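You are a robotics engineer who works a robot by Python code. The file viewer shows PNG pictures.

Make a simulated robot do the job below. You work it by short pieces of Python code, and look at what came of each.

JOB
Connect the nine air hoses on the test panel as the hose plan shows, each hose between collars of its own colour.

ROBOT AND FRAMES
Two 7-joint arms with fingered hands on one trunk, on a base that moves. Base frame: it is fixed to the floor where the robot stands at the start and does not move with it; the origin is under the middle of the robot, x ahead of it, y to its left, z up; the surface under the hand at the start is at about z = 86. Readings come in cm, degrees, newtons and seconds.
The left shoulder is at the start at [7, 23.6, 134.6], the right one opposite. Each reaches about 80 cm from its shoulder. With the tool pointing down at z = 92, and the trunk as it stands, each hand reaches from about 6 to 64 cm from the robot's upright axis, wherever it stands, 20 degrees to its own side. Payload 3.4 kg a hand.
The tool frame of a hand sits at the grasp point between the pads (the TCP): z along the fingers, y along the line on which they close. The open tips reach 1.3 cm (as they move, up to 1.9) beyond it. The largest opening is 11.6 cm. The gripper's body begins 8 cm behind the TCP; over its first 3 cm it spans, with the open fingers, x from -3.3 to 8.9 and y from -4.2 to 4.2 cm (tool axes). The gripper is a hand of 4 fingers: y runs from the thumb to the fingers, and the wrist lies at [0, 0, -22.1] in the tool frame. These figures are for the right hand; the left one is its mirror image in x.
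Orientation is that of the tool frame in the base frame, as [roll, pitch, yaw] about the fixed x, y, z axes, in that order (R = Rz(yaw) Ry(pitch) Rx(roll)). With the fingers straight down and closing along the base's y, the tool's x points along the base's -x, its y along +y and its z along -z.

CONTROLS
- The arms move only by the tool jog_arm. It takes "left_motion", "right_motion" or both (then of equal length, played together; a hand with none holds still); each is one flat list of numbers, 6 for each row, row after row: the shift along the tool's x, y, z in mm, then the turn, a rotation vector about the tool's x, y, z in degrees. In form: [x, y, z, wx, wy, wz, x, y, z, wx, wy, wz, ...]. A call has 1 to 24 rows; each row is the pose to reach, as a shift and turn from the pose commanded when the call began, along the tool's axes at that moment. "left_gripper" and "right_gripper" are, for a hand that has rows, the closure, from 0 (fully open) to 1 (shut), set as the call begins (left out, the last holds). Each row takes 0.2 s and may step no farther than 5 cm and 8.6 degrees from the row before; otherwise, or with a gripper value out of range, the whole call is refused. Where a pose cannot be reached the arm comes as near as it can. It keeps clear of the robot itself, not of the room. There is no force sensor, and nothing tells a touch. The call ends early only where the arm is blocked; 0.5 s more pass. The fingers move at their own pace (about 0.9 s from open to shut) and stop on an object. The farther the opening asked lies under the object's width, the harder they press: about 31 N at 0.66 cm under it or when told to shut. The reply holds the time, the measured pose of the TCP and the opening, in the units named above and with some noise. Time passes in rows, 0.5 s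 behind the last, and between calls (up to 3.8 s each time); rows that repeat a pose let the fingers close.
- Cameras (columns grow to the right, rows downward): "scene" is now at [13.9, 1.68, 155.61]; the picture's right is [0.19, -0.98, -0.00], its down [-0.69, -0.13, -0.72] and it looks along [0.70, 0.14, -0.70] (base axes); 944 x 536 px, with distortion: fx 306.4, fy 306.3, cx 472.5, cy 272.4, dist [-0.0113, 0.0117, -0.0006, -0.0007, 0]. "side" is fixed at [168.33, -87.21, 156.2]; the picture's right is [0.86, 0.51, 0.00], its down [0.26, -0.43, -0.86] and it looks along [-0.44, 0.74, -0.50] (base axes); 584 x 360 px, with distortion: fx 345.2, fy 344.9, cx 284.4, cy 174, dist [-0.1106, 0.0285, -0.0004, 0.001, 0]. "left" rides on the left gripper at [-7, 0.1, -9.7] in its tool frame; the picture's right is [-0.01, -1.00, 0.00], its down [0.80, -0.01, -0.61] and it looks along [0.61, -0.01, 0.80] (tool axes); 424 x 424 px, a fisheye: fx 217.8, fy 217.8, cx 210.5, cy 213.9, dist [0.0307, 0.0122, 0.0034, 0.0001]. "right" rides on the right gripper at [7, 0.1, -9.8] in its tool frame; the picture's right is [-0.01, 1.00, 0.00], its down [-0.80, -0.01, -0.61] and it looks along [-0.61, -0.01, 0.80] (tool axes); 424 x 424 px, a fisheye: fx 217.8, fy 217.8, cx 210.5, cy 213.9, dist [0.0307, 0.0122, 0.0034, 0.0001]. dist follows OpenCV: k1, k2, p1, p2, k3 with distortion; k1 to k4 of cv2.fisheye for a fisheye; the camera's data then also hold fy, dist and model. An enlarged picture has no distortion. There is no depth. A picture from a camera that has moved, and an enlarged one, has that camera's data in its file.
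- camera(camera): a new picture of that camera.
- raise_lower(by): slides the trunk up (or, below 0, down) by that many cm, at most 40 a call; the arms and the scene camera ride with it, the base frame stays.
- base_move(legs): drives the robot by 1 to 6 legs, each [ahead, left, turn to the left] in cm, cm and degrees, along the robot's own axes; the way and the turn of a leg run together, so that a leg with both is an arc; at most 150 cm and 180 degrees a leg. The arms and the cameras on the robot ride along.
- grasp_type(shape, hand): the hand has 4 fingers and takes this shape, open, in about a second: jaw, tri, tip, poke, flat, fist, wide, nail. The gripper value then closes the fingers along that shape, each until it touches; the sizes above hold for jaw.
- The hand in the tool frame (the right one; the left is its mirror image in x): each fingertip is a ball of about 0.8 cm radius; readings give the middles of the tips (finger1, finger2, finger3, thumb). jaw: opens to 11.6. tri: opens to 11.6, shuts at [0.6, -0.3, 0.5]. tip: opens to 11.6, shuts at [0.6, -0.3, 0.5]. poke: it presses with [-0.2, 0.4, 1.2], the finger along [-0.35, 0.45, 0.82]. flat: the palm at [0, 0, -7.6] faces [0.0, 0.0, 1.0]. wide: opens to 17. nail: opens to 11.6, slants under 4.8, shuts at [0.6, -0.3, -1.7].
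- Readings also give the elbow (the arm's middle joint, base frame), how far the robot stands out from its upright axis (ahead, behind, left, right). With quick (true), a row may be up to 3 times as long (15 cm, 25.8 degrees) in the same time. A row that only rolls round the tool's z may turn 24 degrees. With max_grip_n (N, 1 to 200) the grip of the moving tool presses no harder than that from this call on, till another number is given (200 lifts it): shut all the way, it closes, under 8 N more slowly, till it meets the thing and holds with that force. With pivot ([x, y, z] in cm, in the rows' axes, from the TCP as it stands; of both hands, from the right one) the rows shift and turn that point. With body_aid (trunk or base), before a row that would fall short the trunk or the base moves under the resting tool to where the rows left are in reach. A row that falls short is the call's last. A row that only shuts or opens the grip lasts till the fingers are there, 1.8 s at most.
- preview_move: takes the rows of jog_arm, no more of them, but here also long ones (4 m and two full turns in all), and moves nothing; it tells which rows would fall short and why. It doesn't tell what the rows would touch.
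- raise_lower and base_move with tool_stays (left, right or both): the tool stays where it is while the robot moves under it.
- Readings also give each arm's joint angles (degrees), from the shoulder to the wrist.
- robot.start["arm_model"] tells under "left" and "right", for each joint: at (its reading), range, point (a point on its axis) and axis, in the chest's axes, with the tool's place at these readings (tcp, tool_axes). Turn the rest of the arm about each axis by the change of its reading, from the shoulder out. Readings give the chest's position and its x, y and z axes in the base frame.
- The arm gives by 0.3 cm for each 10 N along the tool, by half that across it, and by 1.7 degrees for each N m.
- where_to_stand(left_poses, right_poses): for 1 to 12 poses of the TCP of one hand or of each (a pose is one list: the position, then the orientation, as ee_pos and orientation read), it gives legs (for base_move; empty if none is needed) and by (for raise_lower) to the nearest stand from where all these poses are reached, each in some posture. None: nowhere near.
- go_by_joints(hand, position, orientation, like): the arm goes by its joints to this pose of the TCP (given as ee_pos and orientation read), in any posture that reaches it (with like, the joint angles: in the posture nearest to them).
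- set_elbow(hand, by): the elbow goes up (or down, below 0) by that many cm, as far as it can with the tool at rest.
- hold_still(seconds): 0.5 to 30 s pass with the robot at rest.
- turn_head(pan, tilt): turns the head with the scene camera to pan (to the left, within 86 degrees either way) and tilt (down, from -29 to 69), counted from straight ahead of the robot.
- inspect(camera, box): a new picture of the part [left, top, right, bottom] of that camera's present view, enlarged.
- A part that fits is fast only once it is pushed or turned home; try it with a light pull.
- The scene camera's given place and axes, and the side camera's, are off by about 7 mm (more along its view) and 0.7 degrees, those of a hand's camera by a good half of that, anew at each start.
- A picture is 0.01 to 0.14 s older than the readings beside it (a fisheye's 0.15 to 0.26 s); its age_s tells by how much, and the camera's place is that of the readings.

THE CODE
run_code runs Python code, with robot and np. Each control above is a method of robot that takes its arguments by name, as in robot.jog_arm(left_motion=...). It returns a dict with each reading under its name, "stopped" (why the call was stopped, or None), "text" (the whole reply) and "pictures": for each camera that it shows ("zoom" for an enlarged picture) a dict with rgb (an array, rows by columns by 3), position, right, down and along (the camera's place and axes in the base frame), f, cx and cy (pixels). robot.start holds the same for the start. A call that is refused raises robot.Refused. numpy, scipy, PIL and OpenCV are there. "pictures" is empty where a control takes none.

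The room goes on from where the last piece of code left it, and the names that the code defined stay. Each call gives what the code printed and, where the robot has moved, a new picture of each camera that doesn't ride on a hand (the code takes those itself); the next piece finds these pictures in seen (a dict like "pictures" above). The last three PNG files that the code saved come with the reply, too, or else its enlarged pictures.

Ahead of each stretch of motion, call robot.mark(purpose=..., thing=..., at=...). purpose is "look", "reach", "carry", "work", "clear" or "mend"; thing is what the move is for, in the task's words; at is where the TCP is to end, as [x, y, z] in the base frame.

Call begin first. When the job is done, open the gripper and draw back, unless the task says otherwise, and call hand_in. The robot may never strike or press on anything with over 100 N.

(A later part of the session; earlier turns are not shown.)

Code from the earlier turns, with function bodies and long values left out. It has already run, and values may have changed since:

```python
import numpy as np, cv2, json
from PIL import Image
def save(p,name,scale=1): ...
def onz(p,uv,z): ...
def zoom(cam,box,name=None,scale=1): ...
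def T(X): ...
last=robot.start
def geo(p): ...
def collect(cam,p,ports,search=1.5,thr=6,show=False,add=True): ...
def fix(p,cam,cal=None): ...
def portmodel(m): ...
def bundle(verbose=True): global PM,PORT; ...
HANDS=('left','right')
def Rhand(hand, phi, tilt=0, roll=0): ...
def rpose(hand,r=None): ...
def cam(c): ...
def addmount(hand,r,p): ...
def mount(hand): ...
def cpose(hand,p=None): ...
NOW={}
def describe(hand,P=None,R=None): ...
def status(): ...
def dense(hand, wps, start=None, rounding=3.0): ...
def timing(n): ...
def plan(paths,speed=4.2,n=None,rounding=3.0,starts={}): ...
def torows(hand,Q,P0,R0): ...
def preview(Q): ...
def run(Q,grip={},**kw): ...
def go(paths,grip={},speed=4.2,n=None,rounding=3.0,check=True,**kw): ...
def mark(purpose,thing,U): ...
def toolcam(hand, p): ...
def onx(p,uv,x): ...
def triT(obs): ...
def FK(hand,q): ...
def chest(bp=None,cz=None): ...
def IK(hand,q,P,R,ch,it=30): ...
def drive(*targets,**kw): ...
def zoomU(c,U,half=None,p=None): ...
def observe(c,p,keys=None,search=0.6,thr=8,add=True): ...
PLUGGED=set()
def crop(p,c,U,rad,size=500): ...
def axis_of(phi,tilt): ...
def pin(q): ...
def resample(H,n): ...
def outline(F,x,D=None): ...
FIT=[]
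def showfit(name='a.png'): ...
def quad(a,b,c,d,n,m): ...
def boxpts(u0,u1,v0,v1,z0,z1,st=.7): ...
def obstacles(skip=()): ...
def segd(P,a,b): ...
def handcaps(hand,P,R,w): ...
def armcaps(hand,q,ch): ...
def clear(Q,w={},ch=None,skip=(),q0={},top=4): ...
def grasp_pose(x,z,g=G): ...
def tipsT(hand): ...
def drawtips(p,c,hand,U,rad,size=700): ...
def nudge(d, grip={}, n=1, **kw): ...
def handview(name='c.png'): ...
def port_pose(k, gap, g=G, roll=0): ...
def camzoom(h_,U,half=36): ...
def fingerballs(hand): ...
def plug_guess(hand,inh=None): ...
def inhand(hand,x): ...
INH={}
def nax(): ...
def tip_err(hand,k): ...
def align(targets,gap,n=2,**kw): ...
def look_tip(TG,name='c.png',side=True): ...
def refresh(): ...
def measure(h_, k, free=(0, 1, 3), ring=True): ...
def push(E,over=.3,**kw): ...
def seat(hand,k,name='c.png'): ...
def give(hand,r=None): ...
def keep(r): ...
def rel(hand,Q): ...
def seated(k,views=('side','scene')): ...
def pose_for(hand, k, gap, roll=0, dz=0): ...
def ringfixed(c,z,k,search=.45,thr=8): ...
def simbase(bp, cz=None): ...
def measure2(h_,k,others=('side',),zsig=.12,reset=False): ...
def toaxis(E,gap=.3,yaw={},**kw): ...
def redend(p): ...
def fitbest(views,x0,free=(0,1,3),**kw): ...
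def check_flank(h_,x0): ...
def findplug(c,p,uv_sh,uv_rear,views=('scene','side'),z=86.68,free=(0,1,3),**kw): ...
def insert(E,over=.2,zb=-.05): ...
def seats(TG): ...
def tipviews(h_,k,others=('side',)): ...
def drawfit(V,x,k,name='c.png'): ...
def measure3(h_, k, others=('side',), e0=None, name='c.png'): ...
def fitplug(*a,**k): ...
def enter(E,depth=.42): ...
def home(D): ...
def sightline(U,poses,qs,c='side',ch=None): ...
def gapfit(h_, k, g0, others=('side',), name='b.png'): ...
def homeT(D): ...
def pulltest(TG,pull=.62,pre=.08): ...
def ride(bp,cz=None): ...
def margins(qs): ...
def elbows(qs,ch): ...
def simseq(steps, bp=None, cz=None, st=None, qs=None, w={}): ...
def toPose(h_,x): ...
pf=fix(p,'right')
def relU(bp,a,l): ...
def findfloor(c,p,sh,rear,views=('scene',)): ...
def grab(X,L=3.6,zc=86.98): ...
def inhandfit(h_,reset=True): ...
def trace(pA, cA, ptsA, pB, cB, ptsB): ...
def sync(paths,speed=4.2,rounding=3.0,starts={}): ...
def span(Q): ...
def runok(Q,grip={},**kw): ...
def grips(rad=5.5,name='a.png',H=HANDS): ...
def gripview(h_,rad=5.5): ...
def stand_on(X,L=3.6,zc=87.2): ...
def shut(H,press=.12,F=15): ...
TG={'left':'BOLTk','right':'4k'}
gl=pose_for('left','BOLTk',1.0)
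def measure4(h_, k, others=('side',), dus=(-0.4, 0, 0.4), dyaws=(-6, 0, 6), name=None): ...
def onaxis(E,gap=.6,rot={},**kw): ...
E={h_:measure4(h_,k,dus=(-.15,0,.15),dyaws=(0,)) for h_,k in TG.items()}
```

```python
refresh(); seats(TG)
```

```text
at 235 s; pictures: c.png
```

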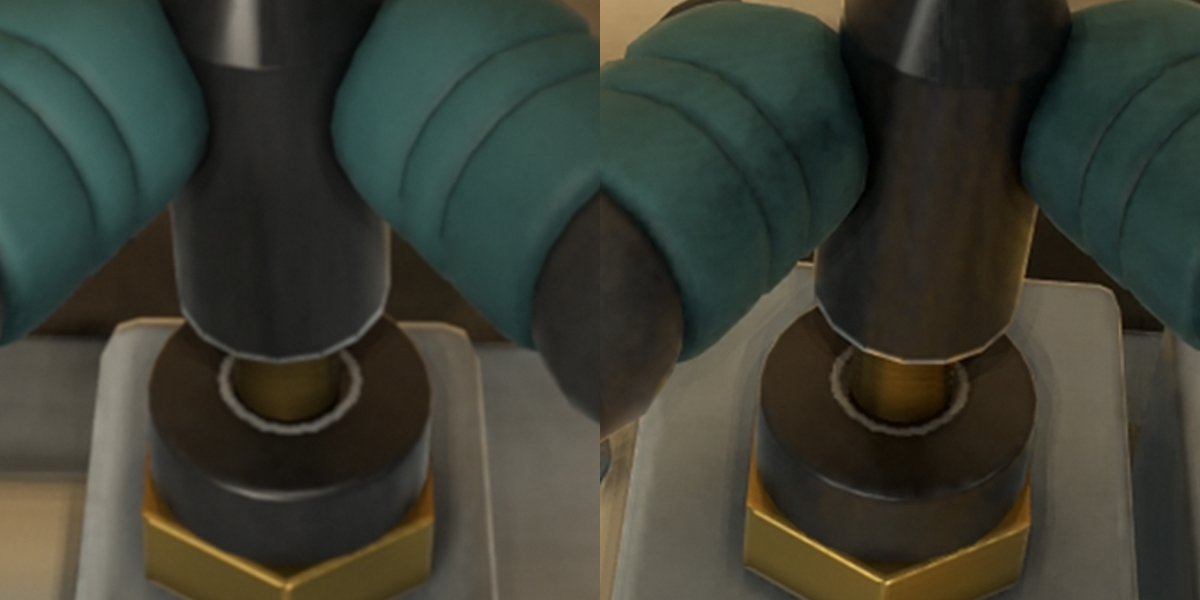

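```python
homeT({'left':[0,1.08,-.06],'right':[0,1.05,0]})
```

```text
left moved [-0.03  0.52 -0.07] asked [0, 1.08, -0.06] [[-1.87, 1.06, 0.56], [1.9, 1.24, 0.39], [1.94, -1.05, 0.39], [-1.89, -0.83, 0.63]] 0.06
right moved [0.05 0.49 0.03] asked [0, 1.05, 0] [[1.82, 0.82, 0.46], [-1.96, 0.83, 0.48], [-1.89, -1.52, 0.45], [1.85, -0.86, 0.51]] 0.37
chest [ 0.04 -0.58 -0.12]
at 236 s; pictures: scene, side
```

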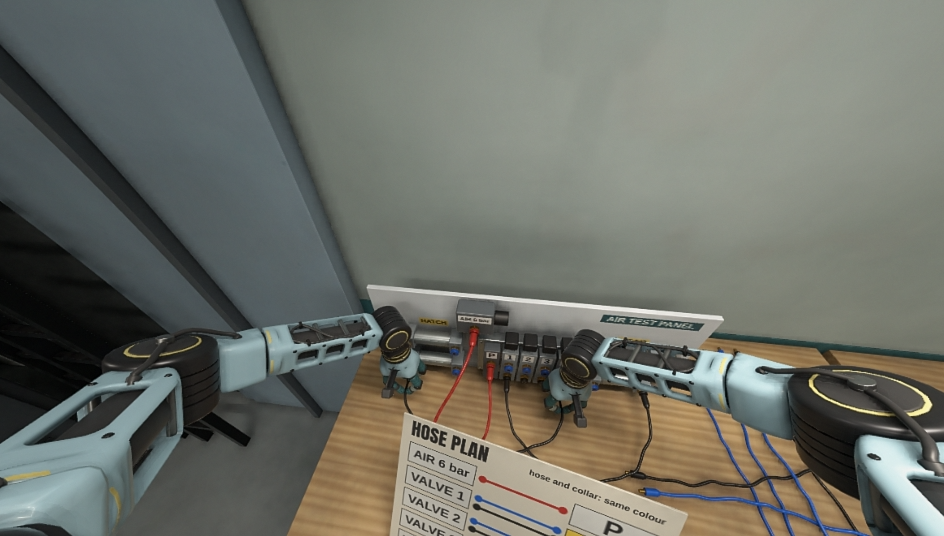

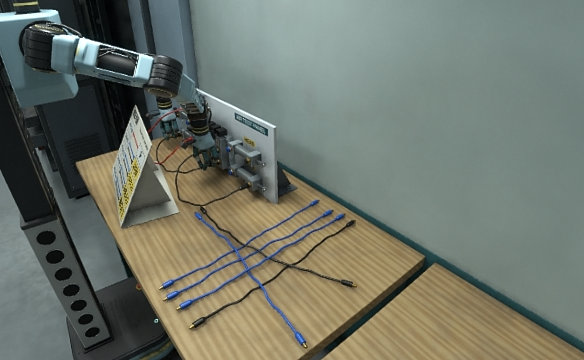

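```python
refresh(); seats(TG)
```

```text
at 236 s; pictures: c.png
```

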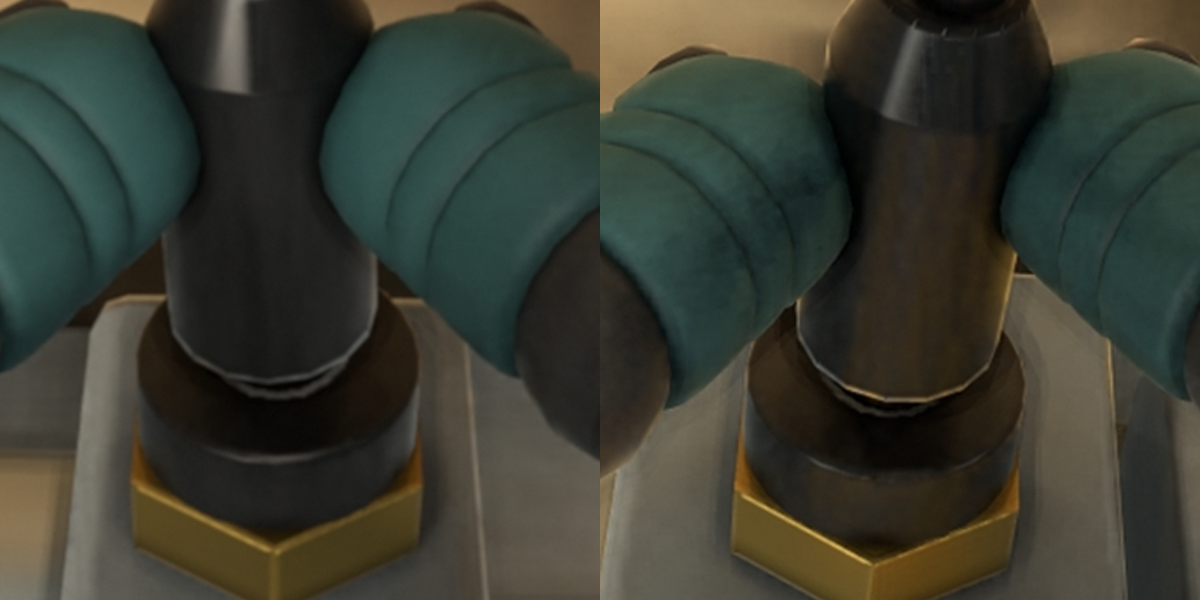

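```python
homeT({'left':[0,.45,0],'right':[0,.45,0]})
```

```text
left moved [-0.03  0.45 -0.1 ] asked [0, 0.45, 0] [[-1.87, 1.06, 0.56], [1.9, 1.24, 0.39], [1.94, -1.05, 0.39], [-1.89, -0.83, 0.63]] 0.06
right moved [0.07 0.51 0.05] asked [0, 0.45, 0] [[1.82, 0.82, 0.46], [-1.96, 0.83, 0.48], [-1.89, -1.52, 0.45], [1.85, -0.86, 0.51]] 0.37
chest [-0.02  0.02  0.  ]
at 237 s; pictures: scene, side
```

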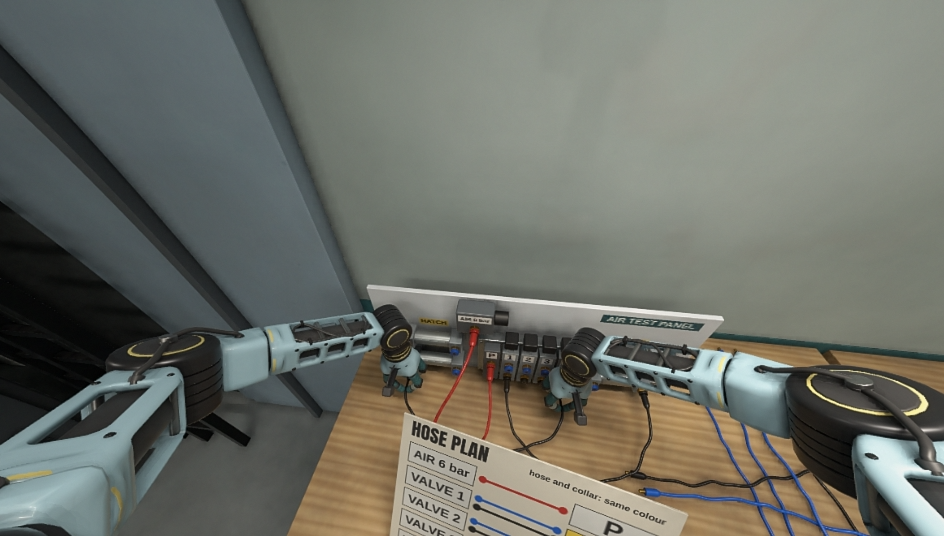

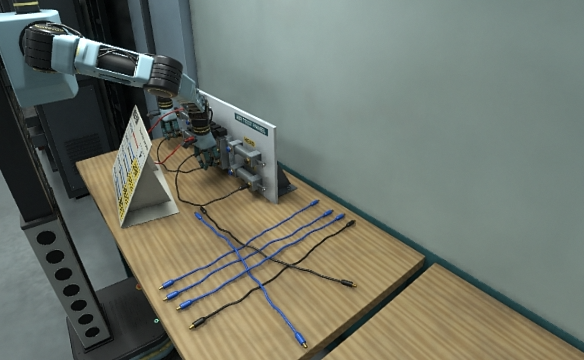

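```python
refresh(); seats(TG)
```

```text
at 237 s; pictures: c.png
```

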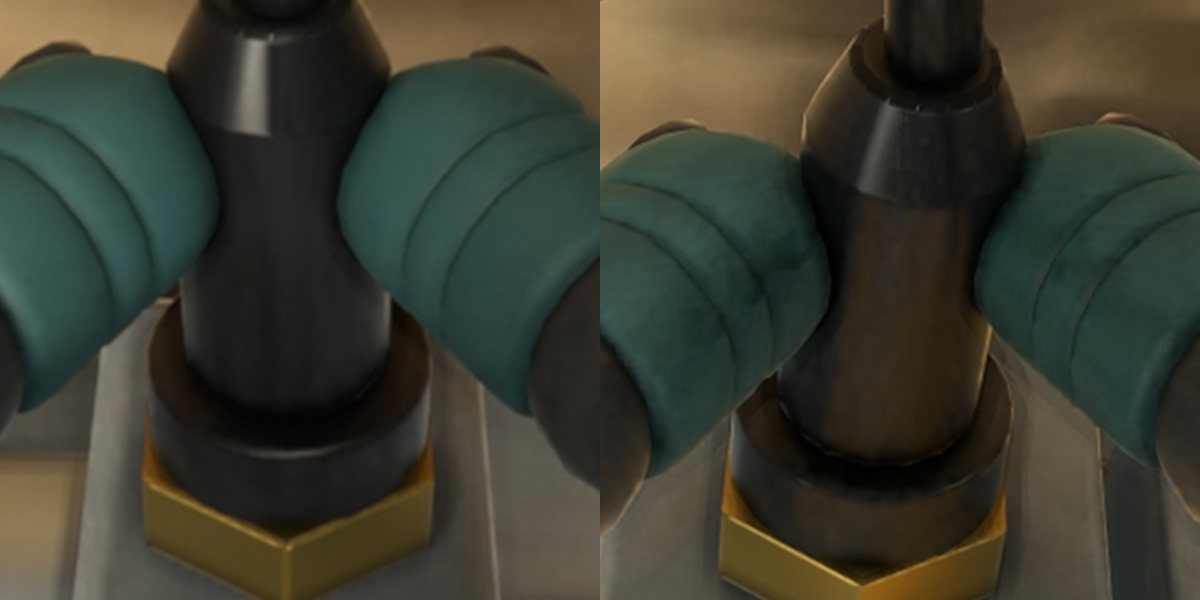

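```python
pulltest(TG,pull=.98,pre=-.2)
```

```text
left moved under pull [ 0.09 -0.07  0.02] [[-1.87, 1.06, 0.56], [1.9, 1.24, 0.39], [1.94, -1.05, 0.39], [-1.89, -0.83, 0.63]]
right moved under pull [-0.06 -0.15 -0.09] [[1.82, 0.82, 0.46], [-1.96, 0.83, 0.48], [-1.89, -1.52, 0.45], [1.85, -0.86, 0.51]]
chest [-0.01  0.89  0.2 ]
at 238 s; pictures: scene, side, c.png
```

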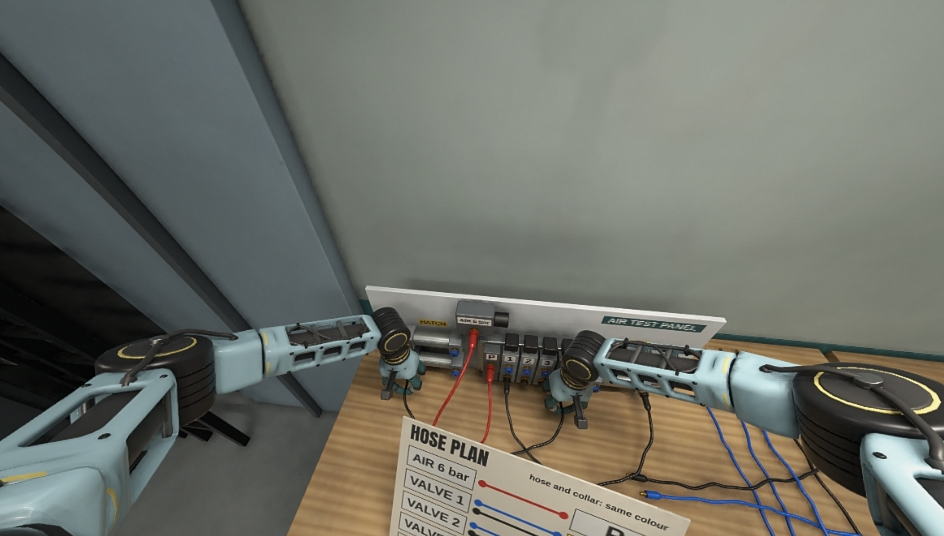

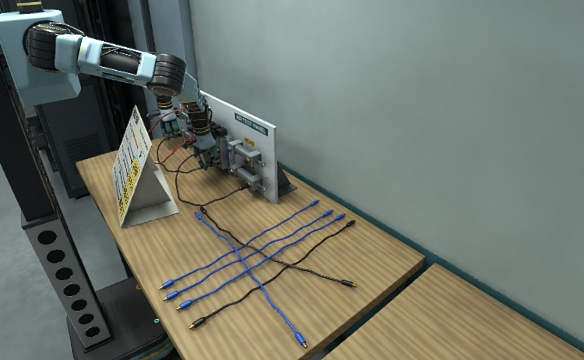

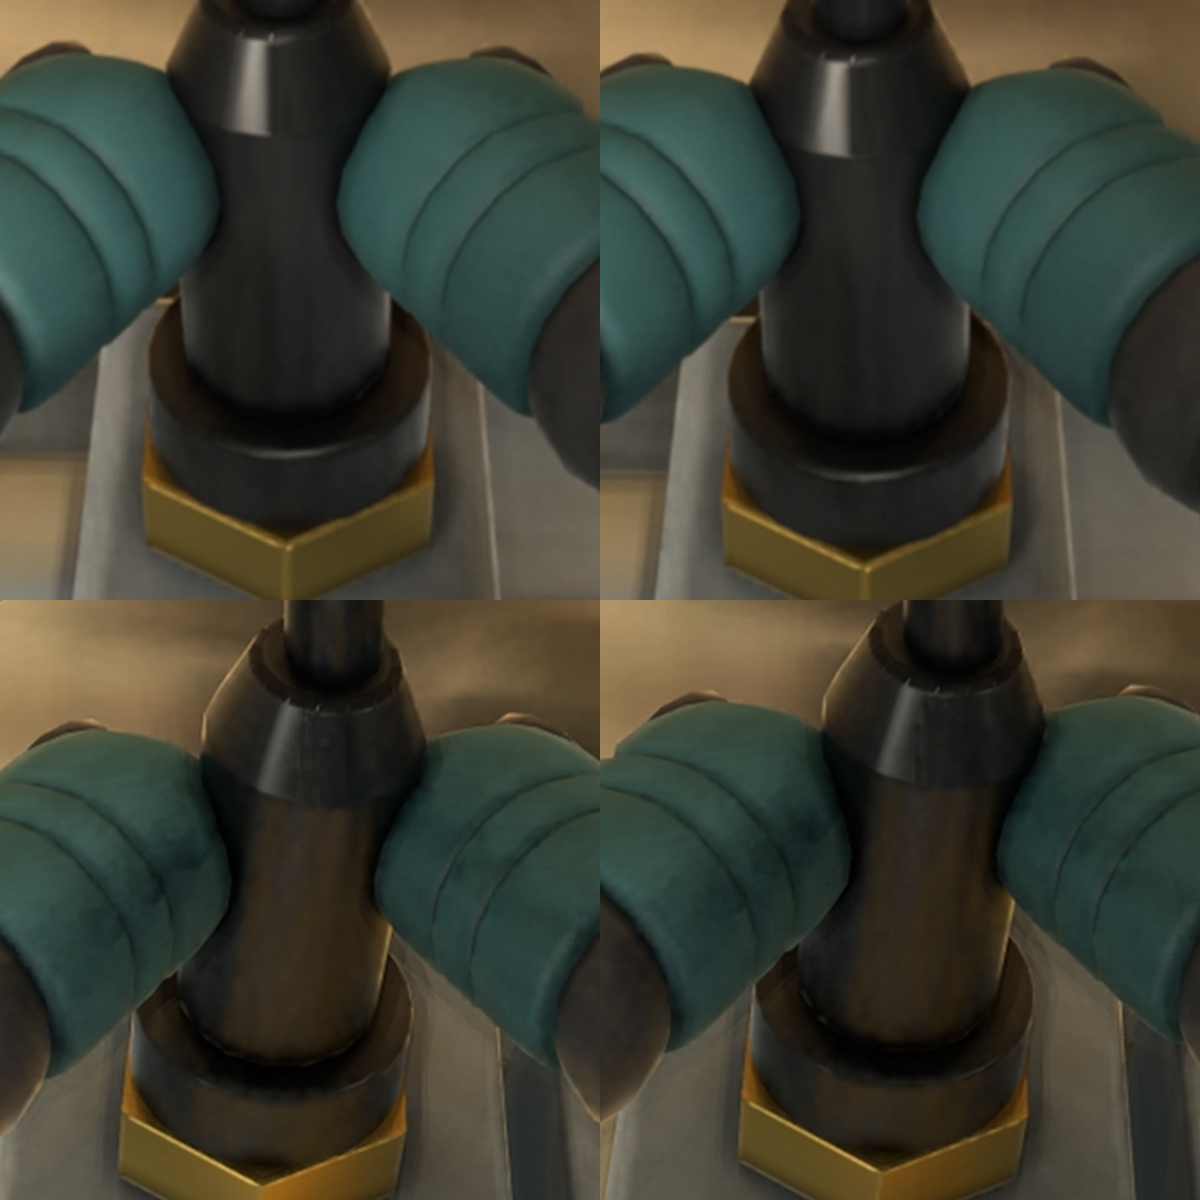

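```python
PLUGGED|={'4k','BOLTk'}
mark('clear','black hose valve 4 to BOLT',(44,19,120))
nudge({h_:[[0,.33,0]]*2 for h_ in HANDS},grip={h_:.79 for h_ in HANDS})
a=describe('left'); b=describe('right')
Q=sync({'left':[np.r_[a[:3]+[0,-.5,3],a[3]],(43.5,21,104,92),(48,17,120,100)],'right':[np.r_[b[:3]+[0,-.5,3],b[3:]],(83,21,104,85),(95,12,120,50)]},4.4,3)
clear(Q,w={h_:2.5 for h_ in HANDS}); r=runok(Q)
print('column',T(onz(pf,np.array([(303,140),(313,128),(290,10),(217,152)])/2.5,22)), 'base then',(86.88,-30.4,29.7))
save(cam('side'),'side.png',2.5)
```

```text
right/tip/4k 0.9@0; left/tip/BOLTk 1.3@0; right/link/3b 1.5@0; right/tip/3b 1.5@0; left/cam/sign 6.2@3; left/tip/sign 6.3@6; both// 24.0@0 | n 10
{"left joints allow a turn about the tool's z of": [160.0, -180.0], "right joints allow a turn about the tool's z of": [170.0, -170.0]}
None
left [ 47.85  16.84 119.96  99.78  -0.02  -0.01] w 2.57 elb [ 20.62   2.79 138.93] q [71.8, 59.0, -71.9, 125.9, 83.7, -97.3, -11.6]
right [ 95.03  12.14 119.95  50.1    0.37   0.17] w 2.58 elb [115.22 -10.54 144.3 ] q [105.0, 77.9, -107.3, 130.1, 90.2, -85.7, -1.9]
base [ 65.13 -22.52  86.3 ] chest z 143.03 t 242.1
[[-1.89, 2.0, 0.43], [1.93, 2.12, 0.43], [1.9, -2.0, 0.38], [-1.86, -2.14, 0.55]] [[1.84, 2.08, 0.43], [-1.9, 2.11, 0.36], [-1.94, -2.02, 0.38], [1.9, -2.07, 0.41]]
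column [[ 86.36 -44.14  22.  ]
 [ 87.4  -42.03  22.  ]
 [ 78.43 -25.51  22.  ]
 [ 72.49 -48.8   22.  ]] base then (86.88, -30.4, 29.7)
at 242 s; pictures: scene, side, side.png
```

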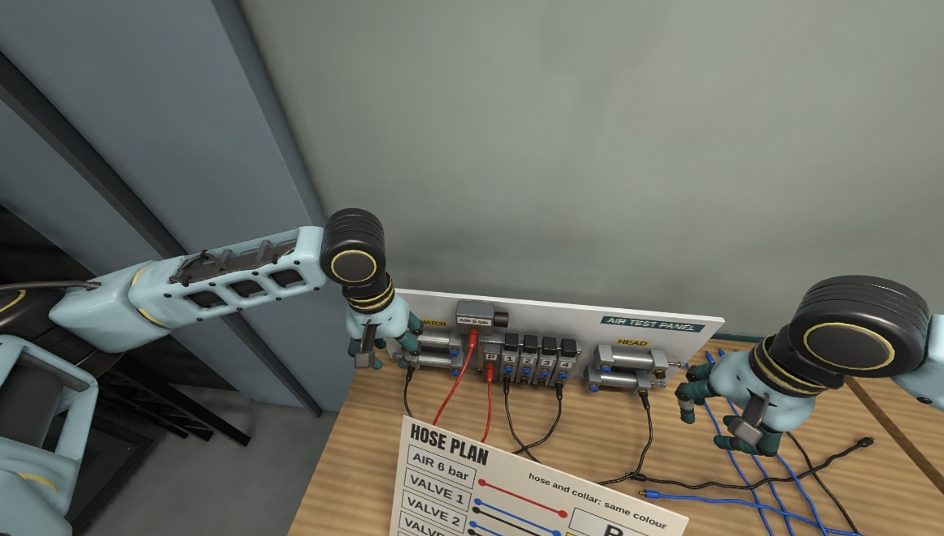

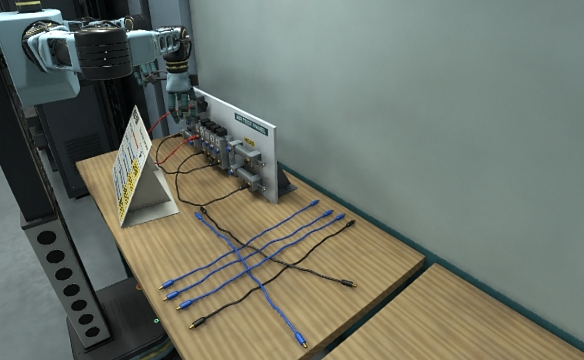

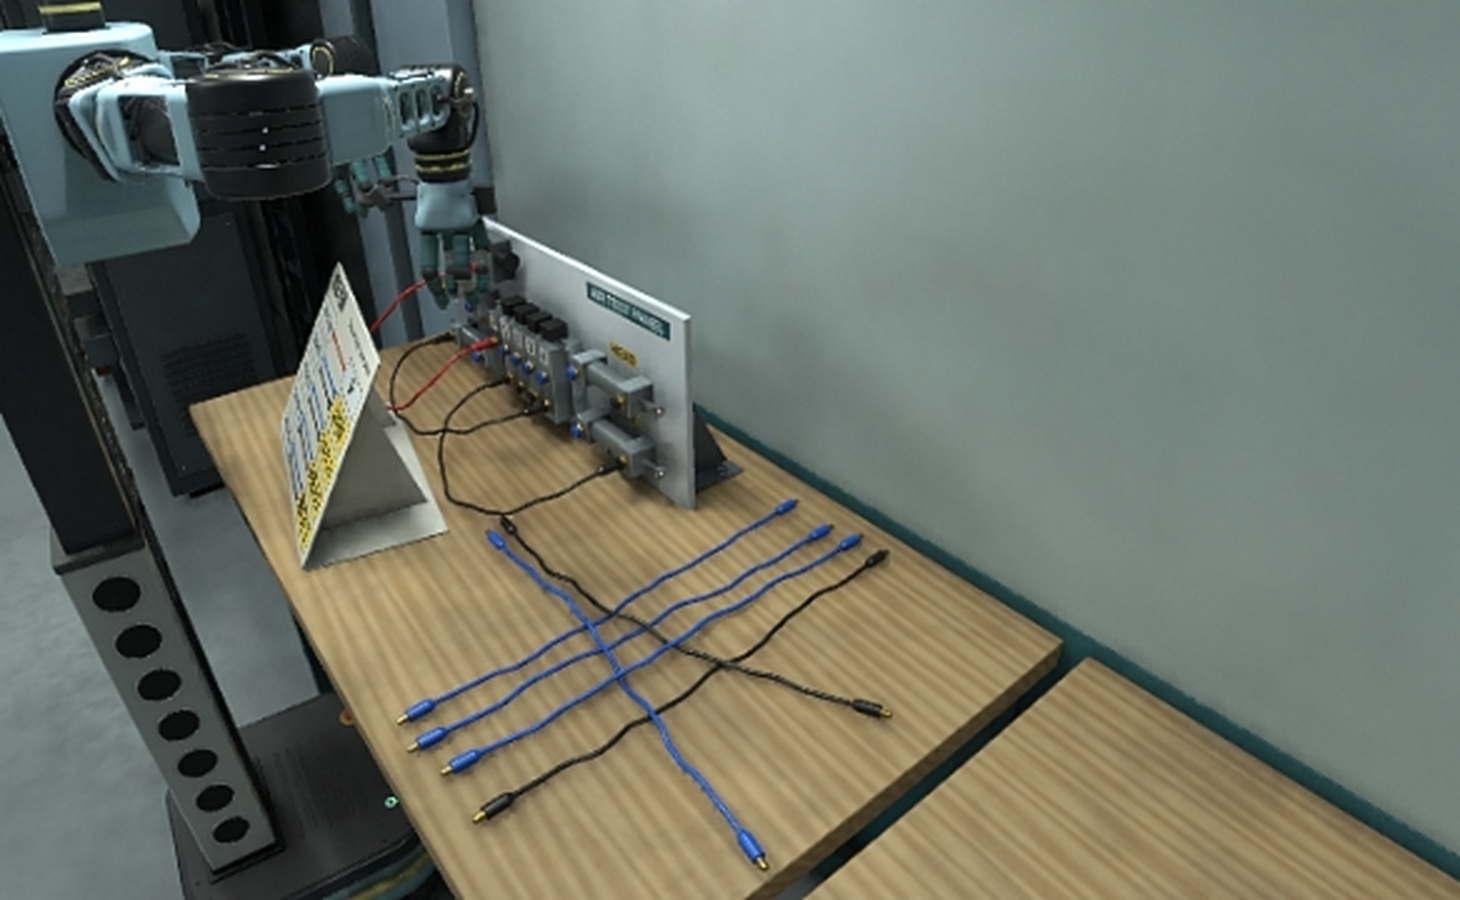

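```python
q=cam('side'); FIT.clear()
xn=findplug('side',q,(449/2.5,768/2.5),(476/2.5,755/2.5),views=('side',))
xf=findplug('side',q,(859/2.5,537/2.5),(838/2.5,549/2.5),views=('side',))
xkR=findplug('side',q,(882/2.5,712/2.5),(853/2.5,704/2.5),views=('side',))
xbR=findplug('side',q,(759/2.5,858/2.5),(742/2.5,831/2.5),views=('side',))
Image.fromarray(np.hstack([np.array(f)[:,:400] for f in FIT])).save('a.png')
qf=fix(q,'side'); print('gap',T(onz(qf,np.array([(1062,642),(750,897),(1087,658),(805,897),(1458,885)])/2.5,86.05)))
gl=grasp_pose(xf,87.25,1.7); gr=grasp_pose(xn,87.25,1.7)
S1=(121,-24,46)
st,qs,ch=simseq([('ride',S1,131),{'left':[np.r_[gl[:2],94,gl[3]],gl],'right':[np.r_[gr[:2],94,gr[3]],gr]},
 {'left':[np.r_[gl[:2],93,gl[3]],(143,41,94,115,0,-15),(153,40,88,130,0,-22)],'right':[np.r_[gr[:2]+[0,1.5],93,gr[3]],(155,-6,94,262),(164,-6,87.6,257)]}],w={'left':2.6,'right':2.6})
```

```text
[129.97 -10.65  86.68 270.29   0.  ] 0.49
[129.13  47.29  86.68  89.48   0.  ] 0.39
[151.23  27.37  86.68  27.55   0.  ] 0.57
[155.92   6.42  86.68 351.09   0.  ] 0.44
gap [[157.54  51.84  86.05]
 [157.9    3.68  86.05]
 [160.88  51.75  86.05]
 [160.87   7.31  86.05]
 [198.73  51.84  86.05]]
('ride', (121, -24, 46), 131) {'left': array([133.3,  17.2, 107.9,  59.5,  -0. ,  -0. ]), 'right': array([166.2, -16.9, 107.9,   9.8,   0.4,   0.2])}
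left/fore/plate 4.1@14; left/elbow/plate 6.6@15; left/upper/sign 17.3@7; left/elbow/sign 20.4@7; both// 17.5@13 | n 17
    {'left': ([59, 43, -76, 48, 78, -70, -43], 'min 45@j6'), 'right': ([64, 0, -116, 110, 56, -77, 165], 'min 6@j7')} {'left': array([110.,  23., 120.]), 'right': array([158., -17., 118.])}
left/fore/plate 4.1@1; left/elbow/plate 6.6@0; left/upper/sign 18.2@1; left/elbow/sign 22.0@1; both// 17.8@1 | n 12
    {'left': ([64, 9, -74, 20, 67, -48, 7], 'min 18@j4'), 'right': ([75, 43, -110, 98, 73, -62, 120], 'min 36@j3')} {'left': array([125.,  16., 120.]), 'right': array([169., -32., 125.])}
at 242 s; pictures: a.png
```

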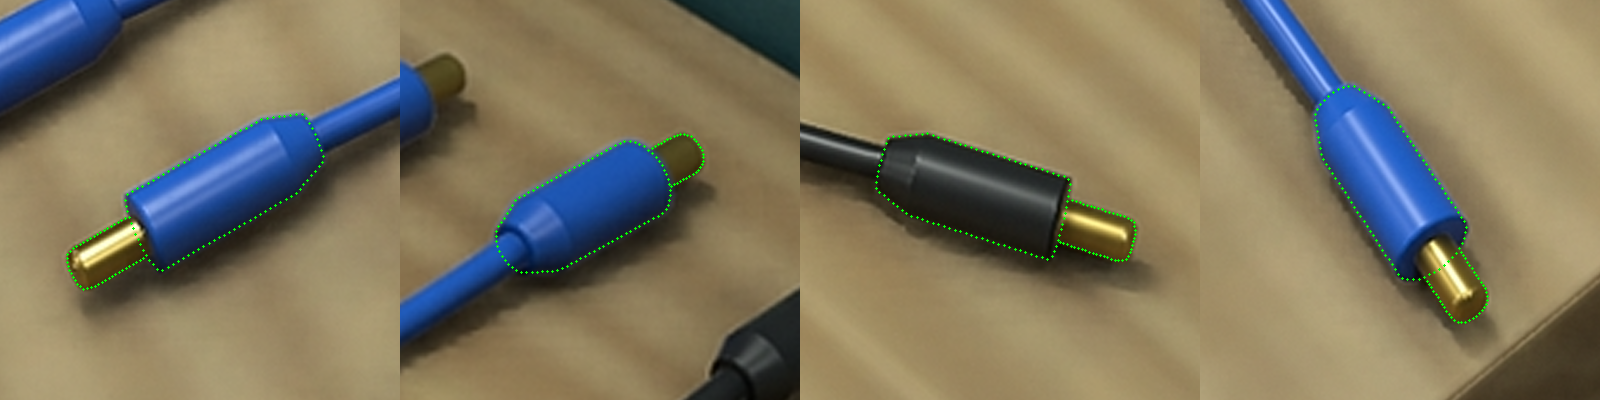

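```python
mark('reach','top blue hose',gl)
r=drive((93,-26.5,68),(121,-24,44)); print(r['stopped']); status()
r=keep(robot.raise_lower(by=-11)); refresh(); status()
```

```text
None
left [133.47  17.59 120.    58.99   0.01  -0.  ] w 2.57 elb [103.89  24.53 138.85] q [71.8, 59.0, -71.9, 125.8, 83.7, -97.2, -11.7]
right [166.21 -16.86 120.     9.27   0.41   0.1 ] w 2.58 elb [166.88 -47.38 144.42] q [105.0, 77.9, -107.3, 130.0, 90.3, -85.8, -2.1]
base [120.44 -23.72  45.5 ] chest z 142.88 t 246.6
left [133.46  17.42 109.07  59.02   0.03   0.01] w 2.57 elb [103.97  24.44 128.  ] q [71.4, 59.1, -71.6, 126.0, 83.6, -97.4, -11.7]
right [166.29 -16.87 109.05   9.31   0.31   0.11] w 2.58 elb [166.8  -47.55 133.3 ] q [104.4, 77.9, -106.8, 129.9, 90.1, -85.8, -2.2]
base [120.44 -23.72  45.5 ] chest z 132.06 t 248.6
at 249 s; pictures: scene, side
```

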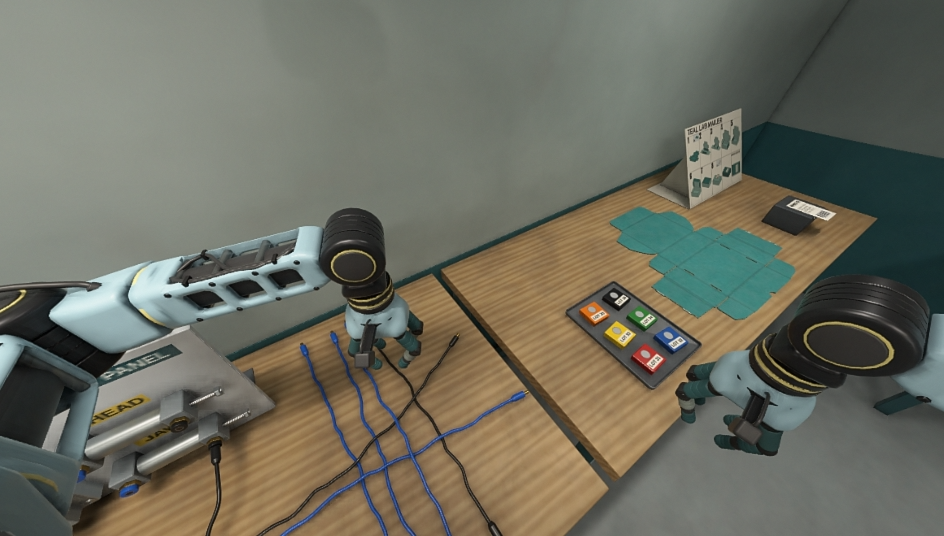

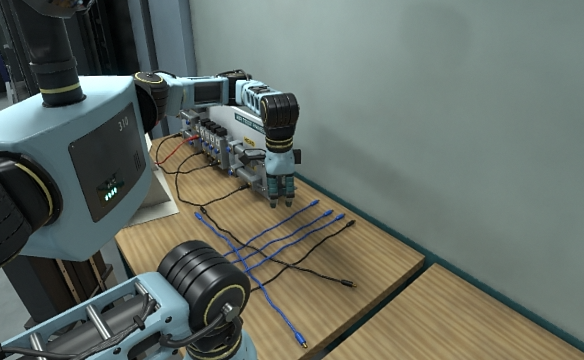

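```python
sc=cam('scene'); sd=cam('side')
z1=zoom('scene',[400,245,490,296]); z2=zoom('side',[405,245,465,282])
Image.fromarray(np.hstack([z1['rgb'][:,100:844],cv2.resize(z2['rgb'],(870,536))])).save('b.png')
print('tray',T(onz(fix(sc,'scene'),[(567,313),(652,389)],86)))
FIT.clear()
xf2,s=fitbest([('left',zoomU('left',xf[:3],36))],xf); print(xf2,s); showfit('a.png')
xn=xn+[-.15,-.2,0,0,0]
gl=grasp_pose(xf,88.9,1.7); gr=grasp_pose(xn,88.9,1.7)
Q=sync({'left':[np.r_[gl[:2]+[.5,-3],96,gl[3]-5],gl],'right':[np.r_[gr[:2]+[4,-1],96,gr[3]+12],gr]},4.4,4)
qs=clear(Q); print(margins(qs)); print(preview(Q))
```

```text
tray [[180.81  17.41  86.  ]
 [180.81  -8.8   86.  ]]
[128.81  46.92  86.68  92.47   0.  ] 0.18
left/fore/plate 4.1@13; left/elbow/plate 6.7@14; left/upper/plate 8.2@14; left/elbow/caps 13.8@14; left/upper/sign 18.0@7; left/elbow/sign 21.2@7; both// 19.9@12 | n 15
{'left': ([59, 44, -76, 50, 78, -70, -41], 'min 44@j6'), 'right': ([63, 2, -115, 112, 55, -79, 164], 'min 7@j7')}
every row is in reach
left fingertips at the last pose, as now bent (base frame): [[137.6, -5.5, 88.4], [139.0, -2.0, 88.4], [135.2, -0.5, 88.4], [133.7, -4.0, 88.3]]
right fingertips at the last pose, as now bent (base frame): [[122.1, -50.1, 88.4], [120.8, -53.6, 88.4], [116.9, -52.2, 88.4], [118.1, -48.6, 88.4]]
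at 249 s; pictures: scene, side, b.png, a.png
```

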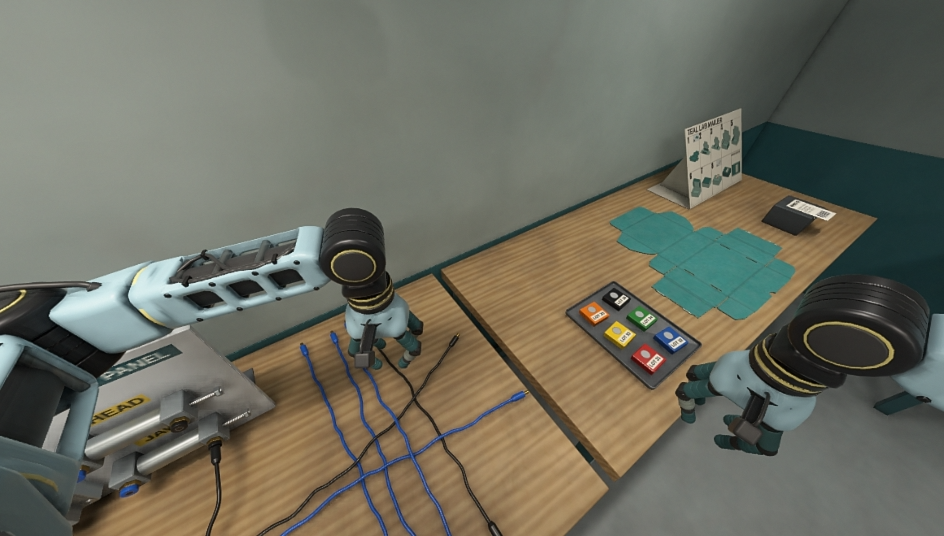

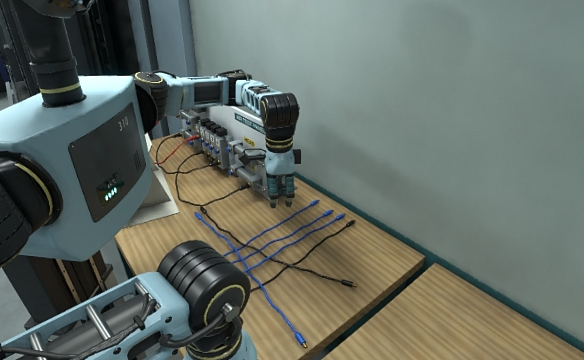

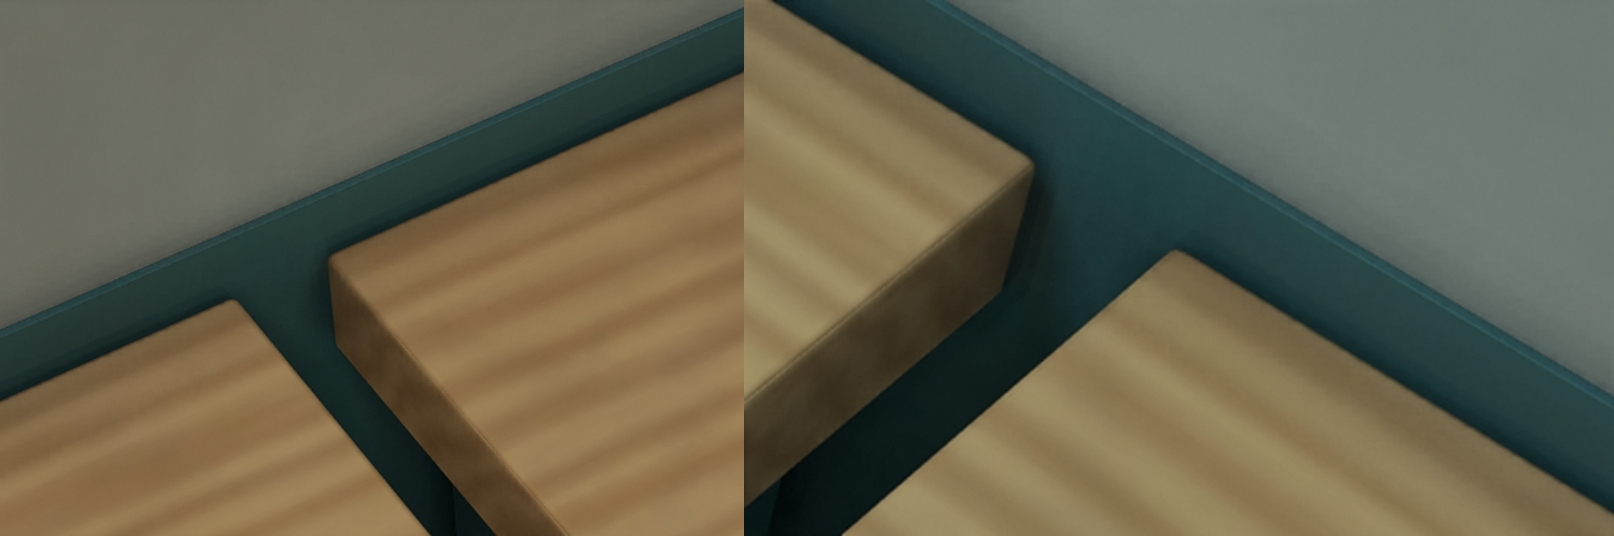

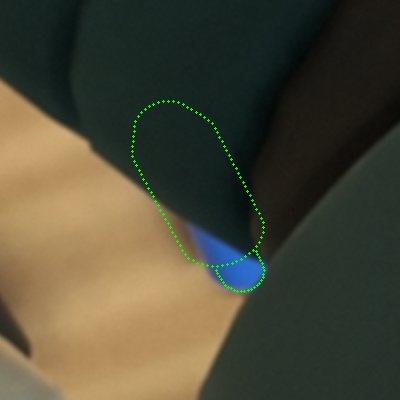

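```python
r=runok(Q,grip={h_:.81 for h_ in HANDS})
```

```text
{"left joints allow a turn about the tool's z of": [130.0, -210.0], "right joints allow a turn about the tool's z of": [70.0, -260.0]}
None
left [129.05  43.95  88.77  89.4   -0.06   0.09] w 2.14 elb [108.85  23.43 121.58] q [58.6, 45.8, -74.5, 52.7, 77.1, -71.0, -40.1]
right [129.71  -7.14  88.71 270.22   0.01  -0.13] w 2.14 elb [157.53 -17.93 116.88] q [58.7, 3.4, -112.7, 112.2, 51.4, -82.1, 163.2]
base [120.44 -23.72  45.5 ] chest z 131.97 t 252.3
[[-1.88, 1.9, 0.48], [1.9, 1.9, 0.41], [1.92, -1.83, 0.45], [-1.9, -1.88, 0.56]] [[1.99, 1.86, 0.48], [-1.97, 1.93, 0.39], [-1.87, -1.87, 0.49], [1.87, -1.88, 0.44]]
at 252 s; pictures: scene, side
```

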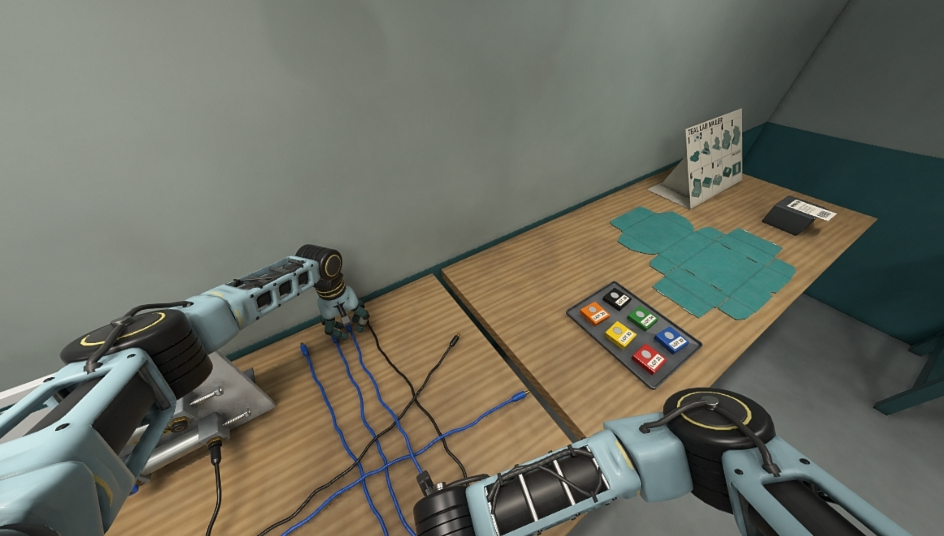

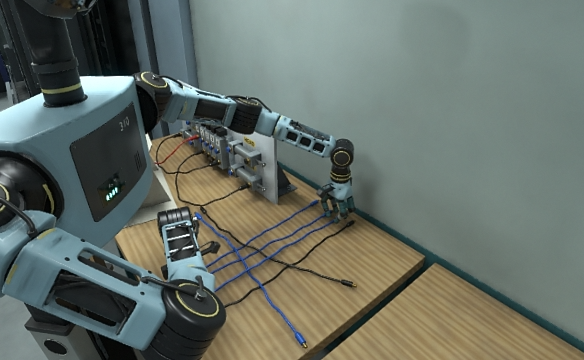

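```python
refresh(); FIT.clear(); xl=check_flank('left',xf); xr=check_flank('right',xn)
def showrow(name='a.png'):
    Image.fromarray(np.hstack([np.array(f) for f in FIT])).save(name); FIT.clear()
showrow(); grips(6.5,'b.png')
```

```text
left plug [128.84  47.09  86.68  89.69   0.  ] 0.37 in hand [ 3.19 -0.19  2.1 ] yaw 0.3
right plug [129.66 -10.74  86.68 270.16   0.  ] 0.41 in hand [-3.55 -0.06  2.05] yaw -0.1
at 252 s; pictures: a.png, b.png
```

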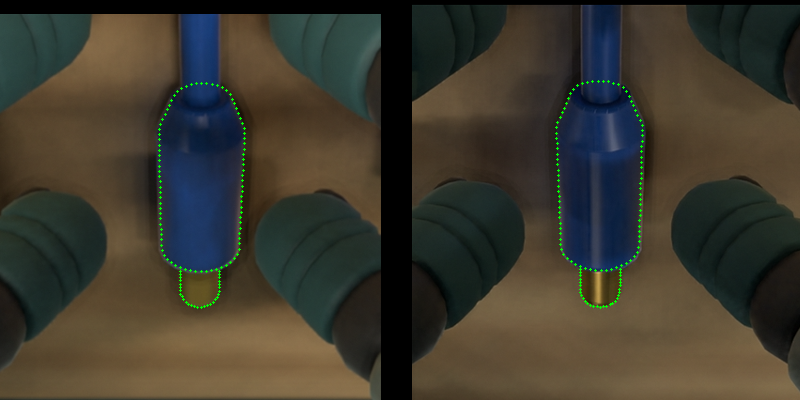

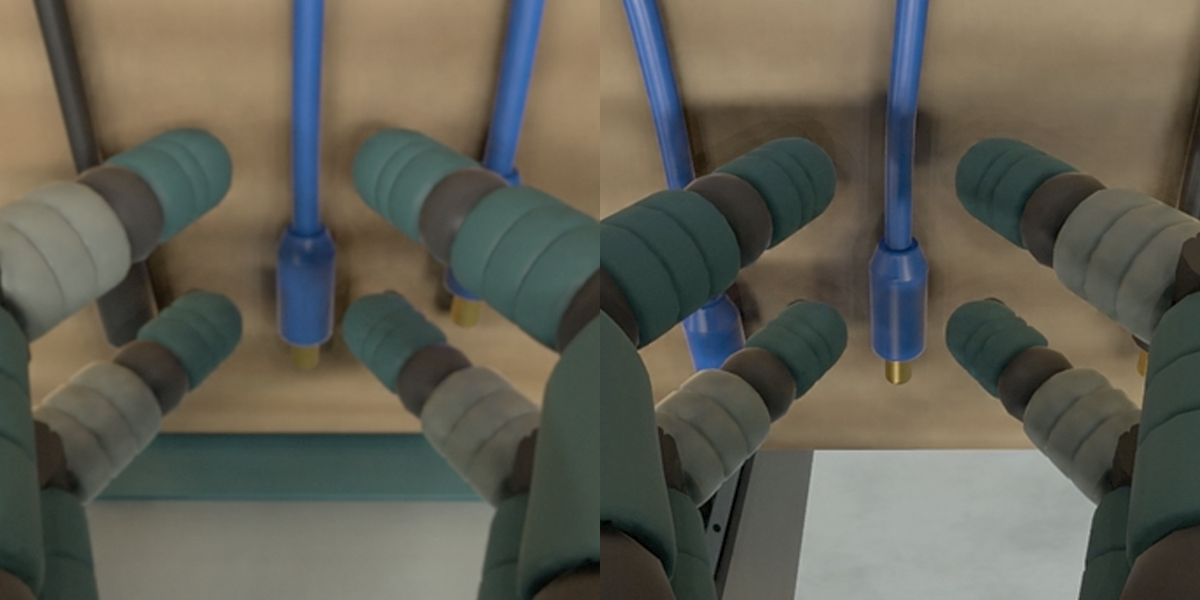

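```python
stand_on({'left':xl,'right':xr}); shut(HANDS)
a=describe('left'); b=describe('right')
Q=sync({'left':[np.r_[a[:3]+[0,-.3,3],a[3]],(132,43,97.5,93,0,-4),(150,41,97.5,112,0,-19),(153,40,88.5,120,0,-22)],
        'right':[np.r_[b[:3]+[0,.4,3],b[3]],(134,-6.6,97.5,270),(162,-7,97.5,275),(166,-7.3,88.05,271)]},4.4,4)
qs=clear(Q); span(Q); print(margins(qs))
mark('carry','top blue hose: lay it aside, off the black hoses',(153,40,88.2))
r=runok(Q)
```

```text
left [128.85  43.5   87.43  89.94  -0.15   0.06] [[-1.88, 1.9, 0.48], [1.9, 1.9, 0.41], [1.92, -1.83, 0.45], [-1.9, -1.88, 0.56]]
right [129.56  -7.02  87.42 270.29  -0.1   -0.08] [[1.99, 1.86, 0.48], [-1.97, 1.93, 0.39], [-1.87, -1.87, 0.49], [1.87, -1.88, 0.44]]
left [128.96  43.49  87.52  89.95  -0.15   0.03] [[-1.91, 1.01, 0.62], [1.98, 1.5, 0.58], [1.93, -1.41, 0.54], [-1.91, -0.78, 0.56]] 0.1
right [129.39  -6.99  87.54 270.4   -0.49  -0.14] [[1.97, 1.04, 0.62], [-1.93, 1.49, 0.5], [-1.91, -1.32, 0.47], [1.92, -0.77, 0.66]] 0.02
left/IK/ -0.2@12; left/fore/plate 4.0@0; left/elbow/plate 6.7@0; left/upper/plate 8.2@0; left/upper/sign 18.5@0; left/elbow/sign 22.0@0; both// 18.9@1 | n 13
span [50.1 49.8 49.7 49.5 49.4 49.3 49.3 49.3 49.4 49.4 49.2 49.1 49.1]
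{'left': ([64, 6, -69, 11, 72, -47, -13], 'min 9@j4'), 'right': ([66, 47, -99, 96, 70, -66, 99], 'min 48@j4')}
{"left joints allow a turn about the tool's z of": [160.0, -190.0], "right joints allow a turn about the tool's z of": [70.0, -270.0]}
None
left [153.36  39.87  88.13 119.88   0.21 -22.25] w 0.0 elb [124.62  17.09 120.57] q [62.7, 9.7, -69.9, 20.3, 69.2, -47.6, -7.1]
right [166.24  -7.39  87.8  270.89   0.4    0.03] w 0.0 elb [168.51 -35.   123.17] q [65.6, 47.8, -98.7, 97.1, 68.7, -66.6, 99.8]
base [120.44 -23.72  45.5 ] chest z 131.92 t 258.6
[[-1.87, 1.06, 0.76], [1.92, 0.63, 0.19], [1.89, -0.58, 0.25], [-1.88, -0.56, 0.65]] [[1.97, 1.04, 0.62], [-1.92, 1.21, 0.52], [-1.92, -1.07, 0.38], [1.9, -0.69, 0.72]]
at 259 s; pictures: scene, side
```

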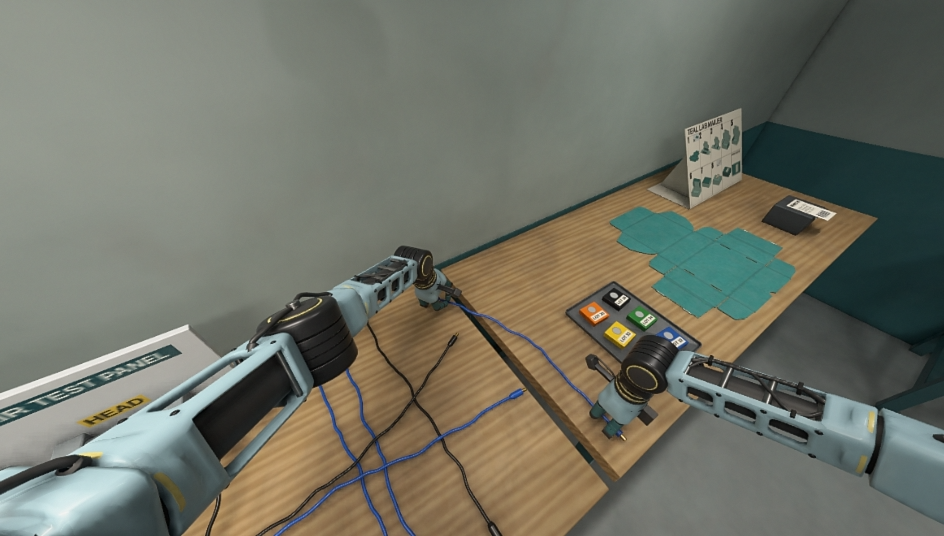

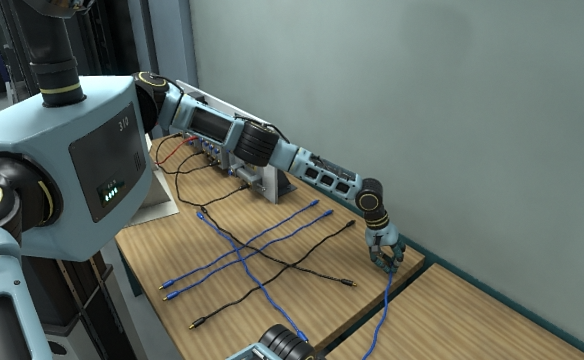

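```python
refresh(); grips(5.5,'b.png'); zoom('side',[330,215,450,289],'a.png',1.8)
```

```text
at 259 s; pictures: b.png, a.png
```

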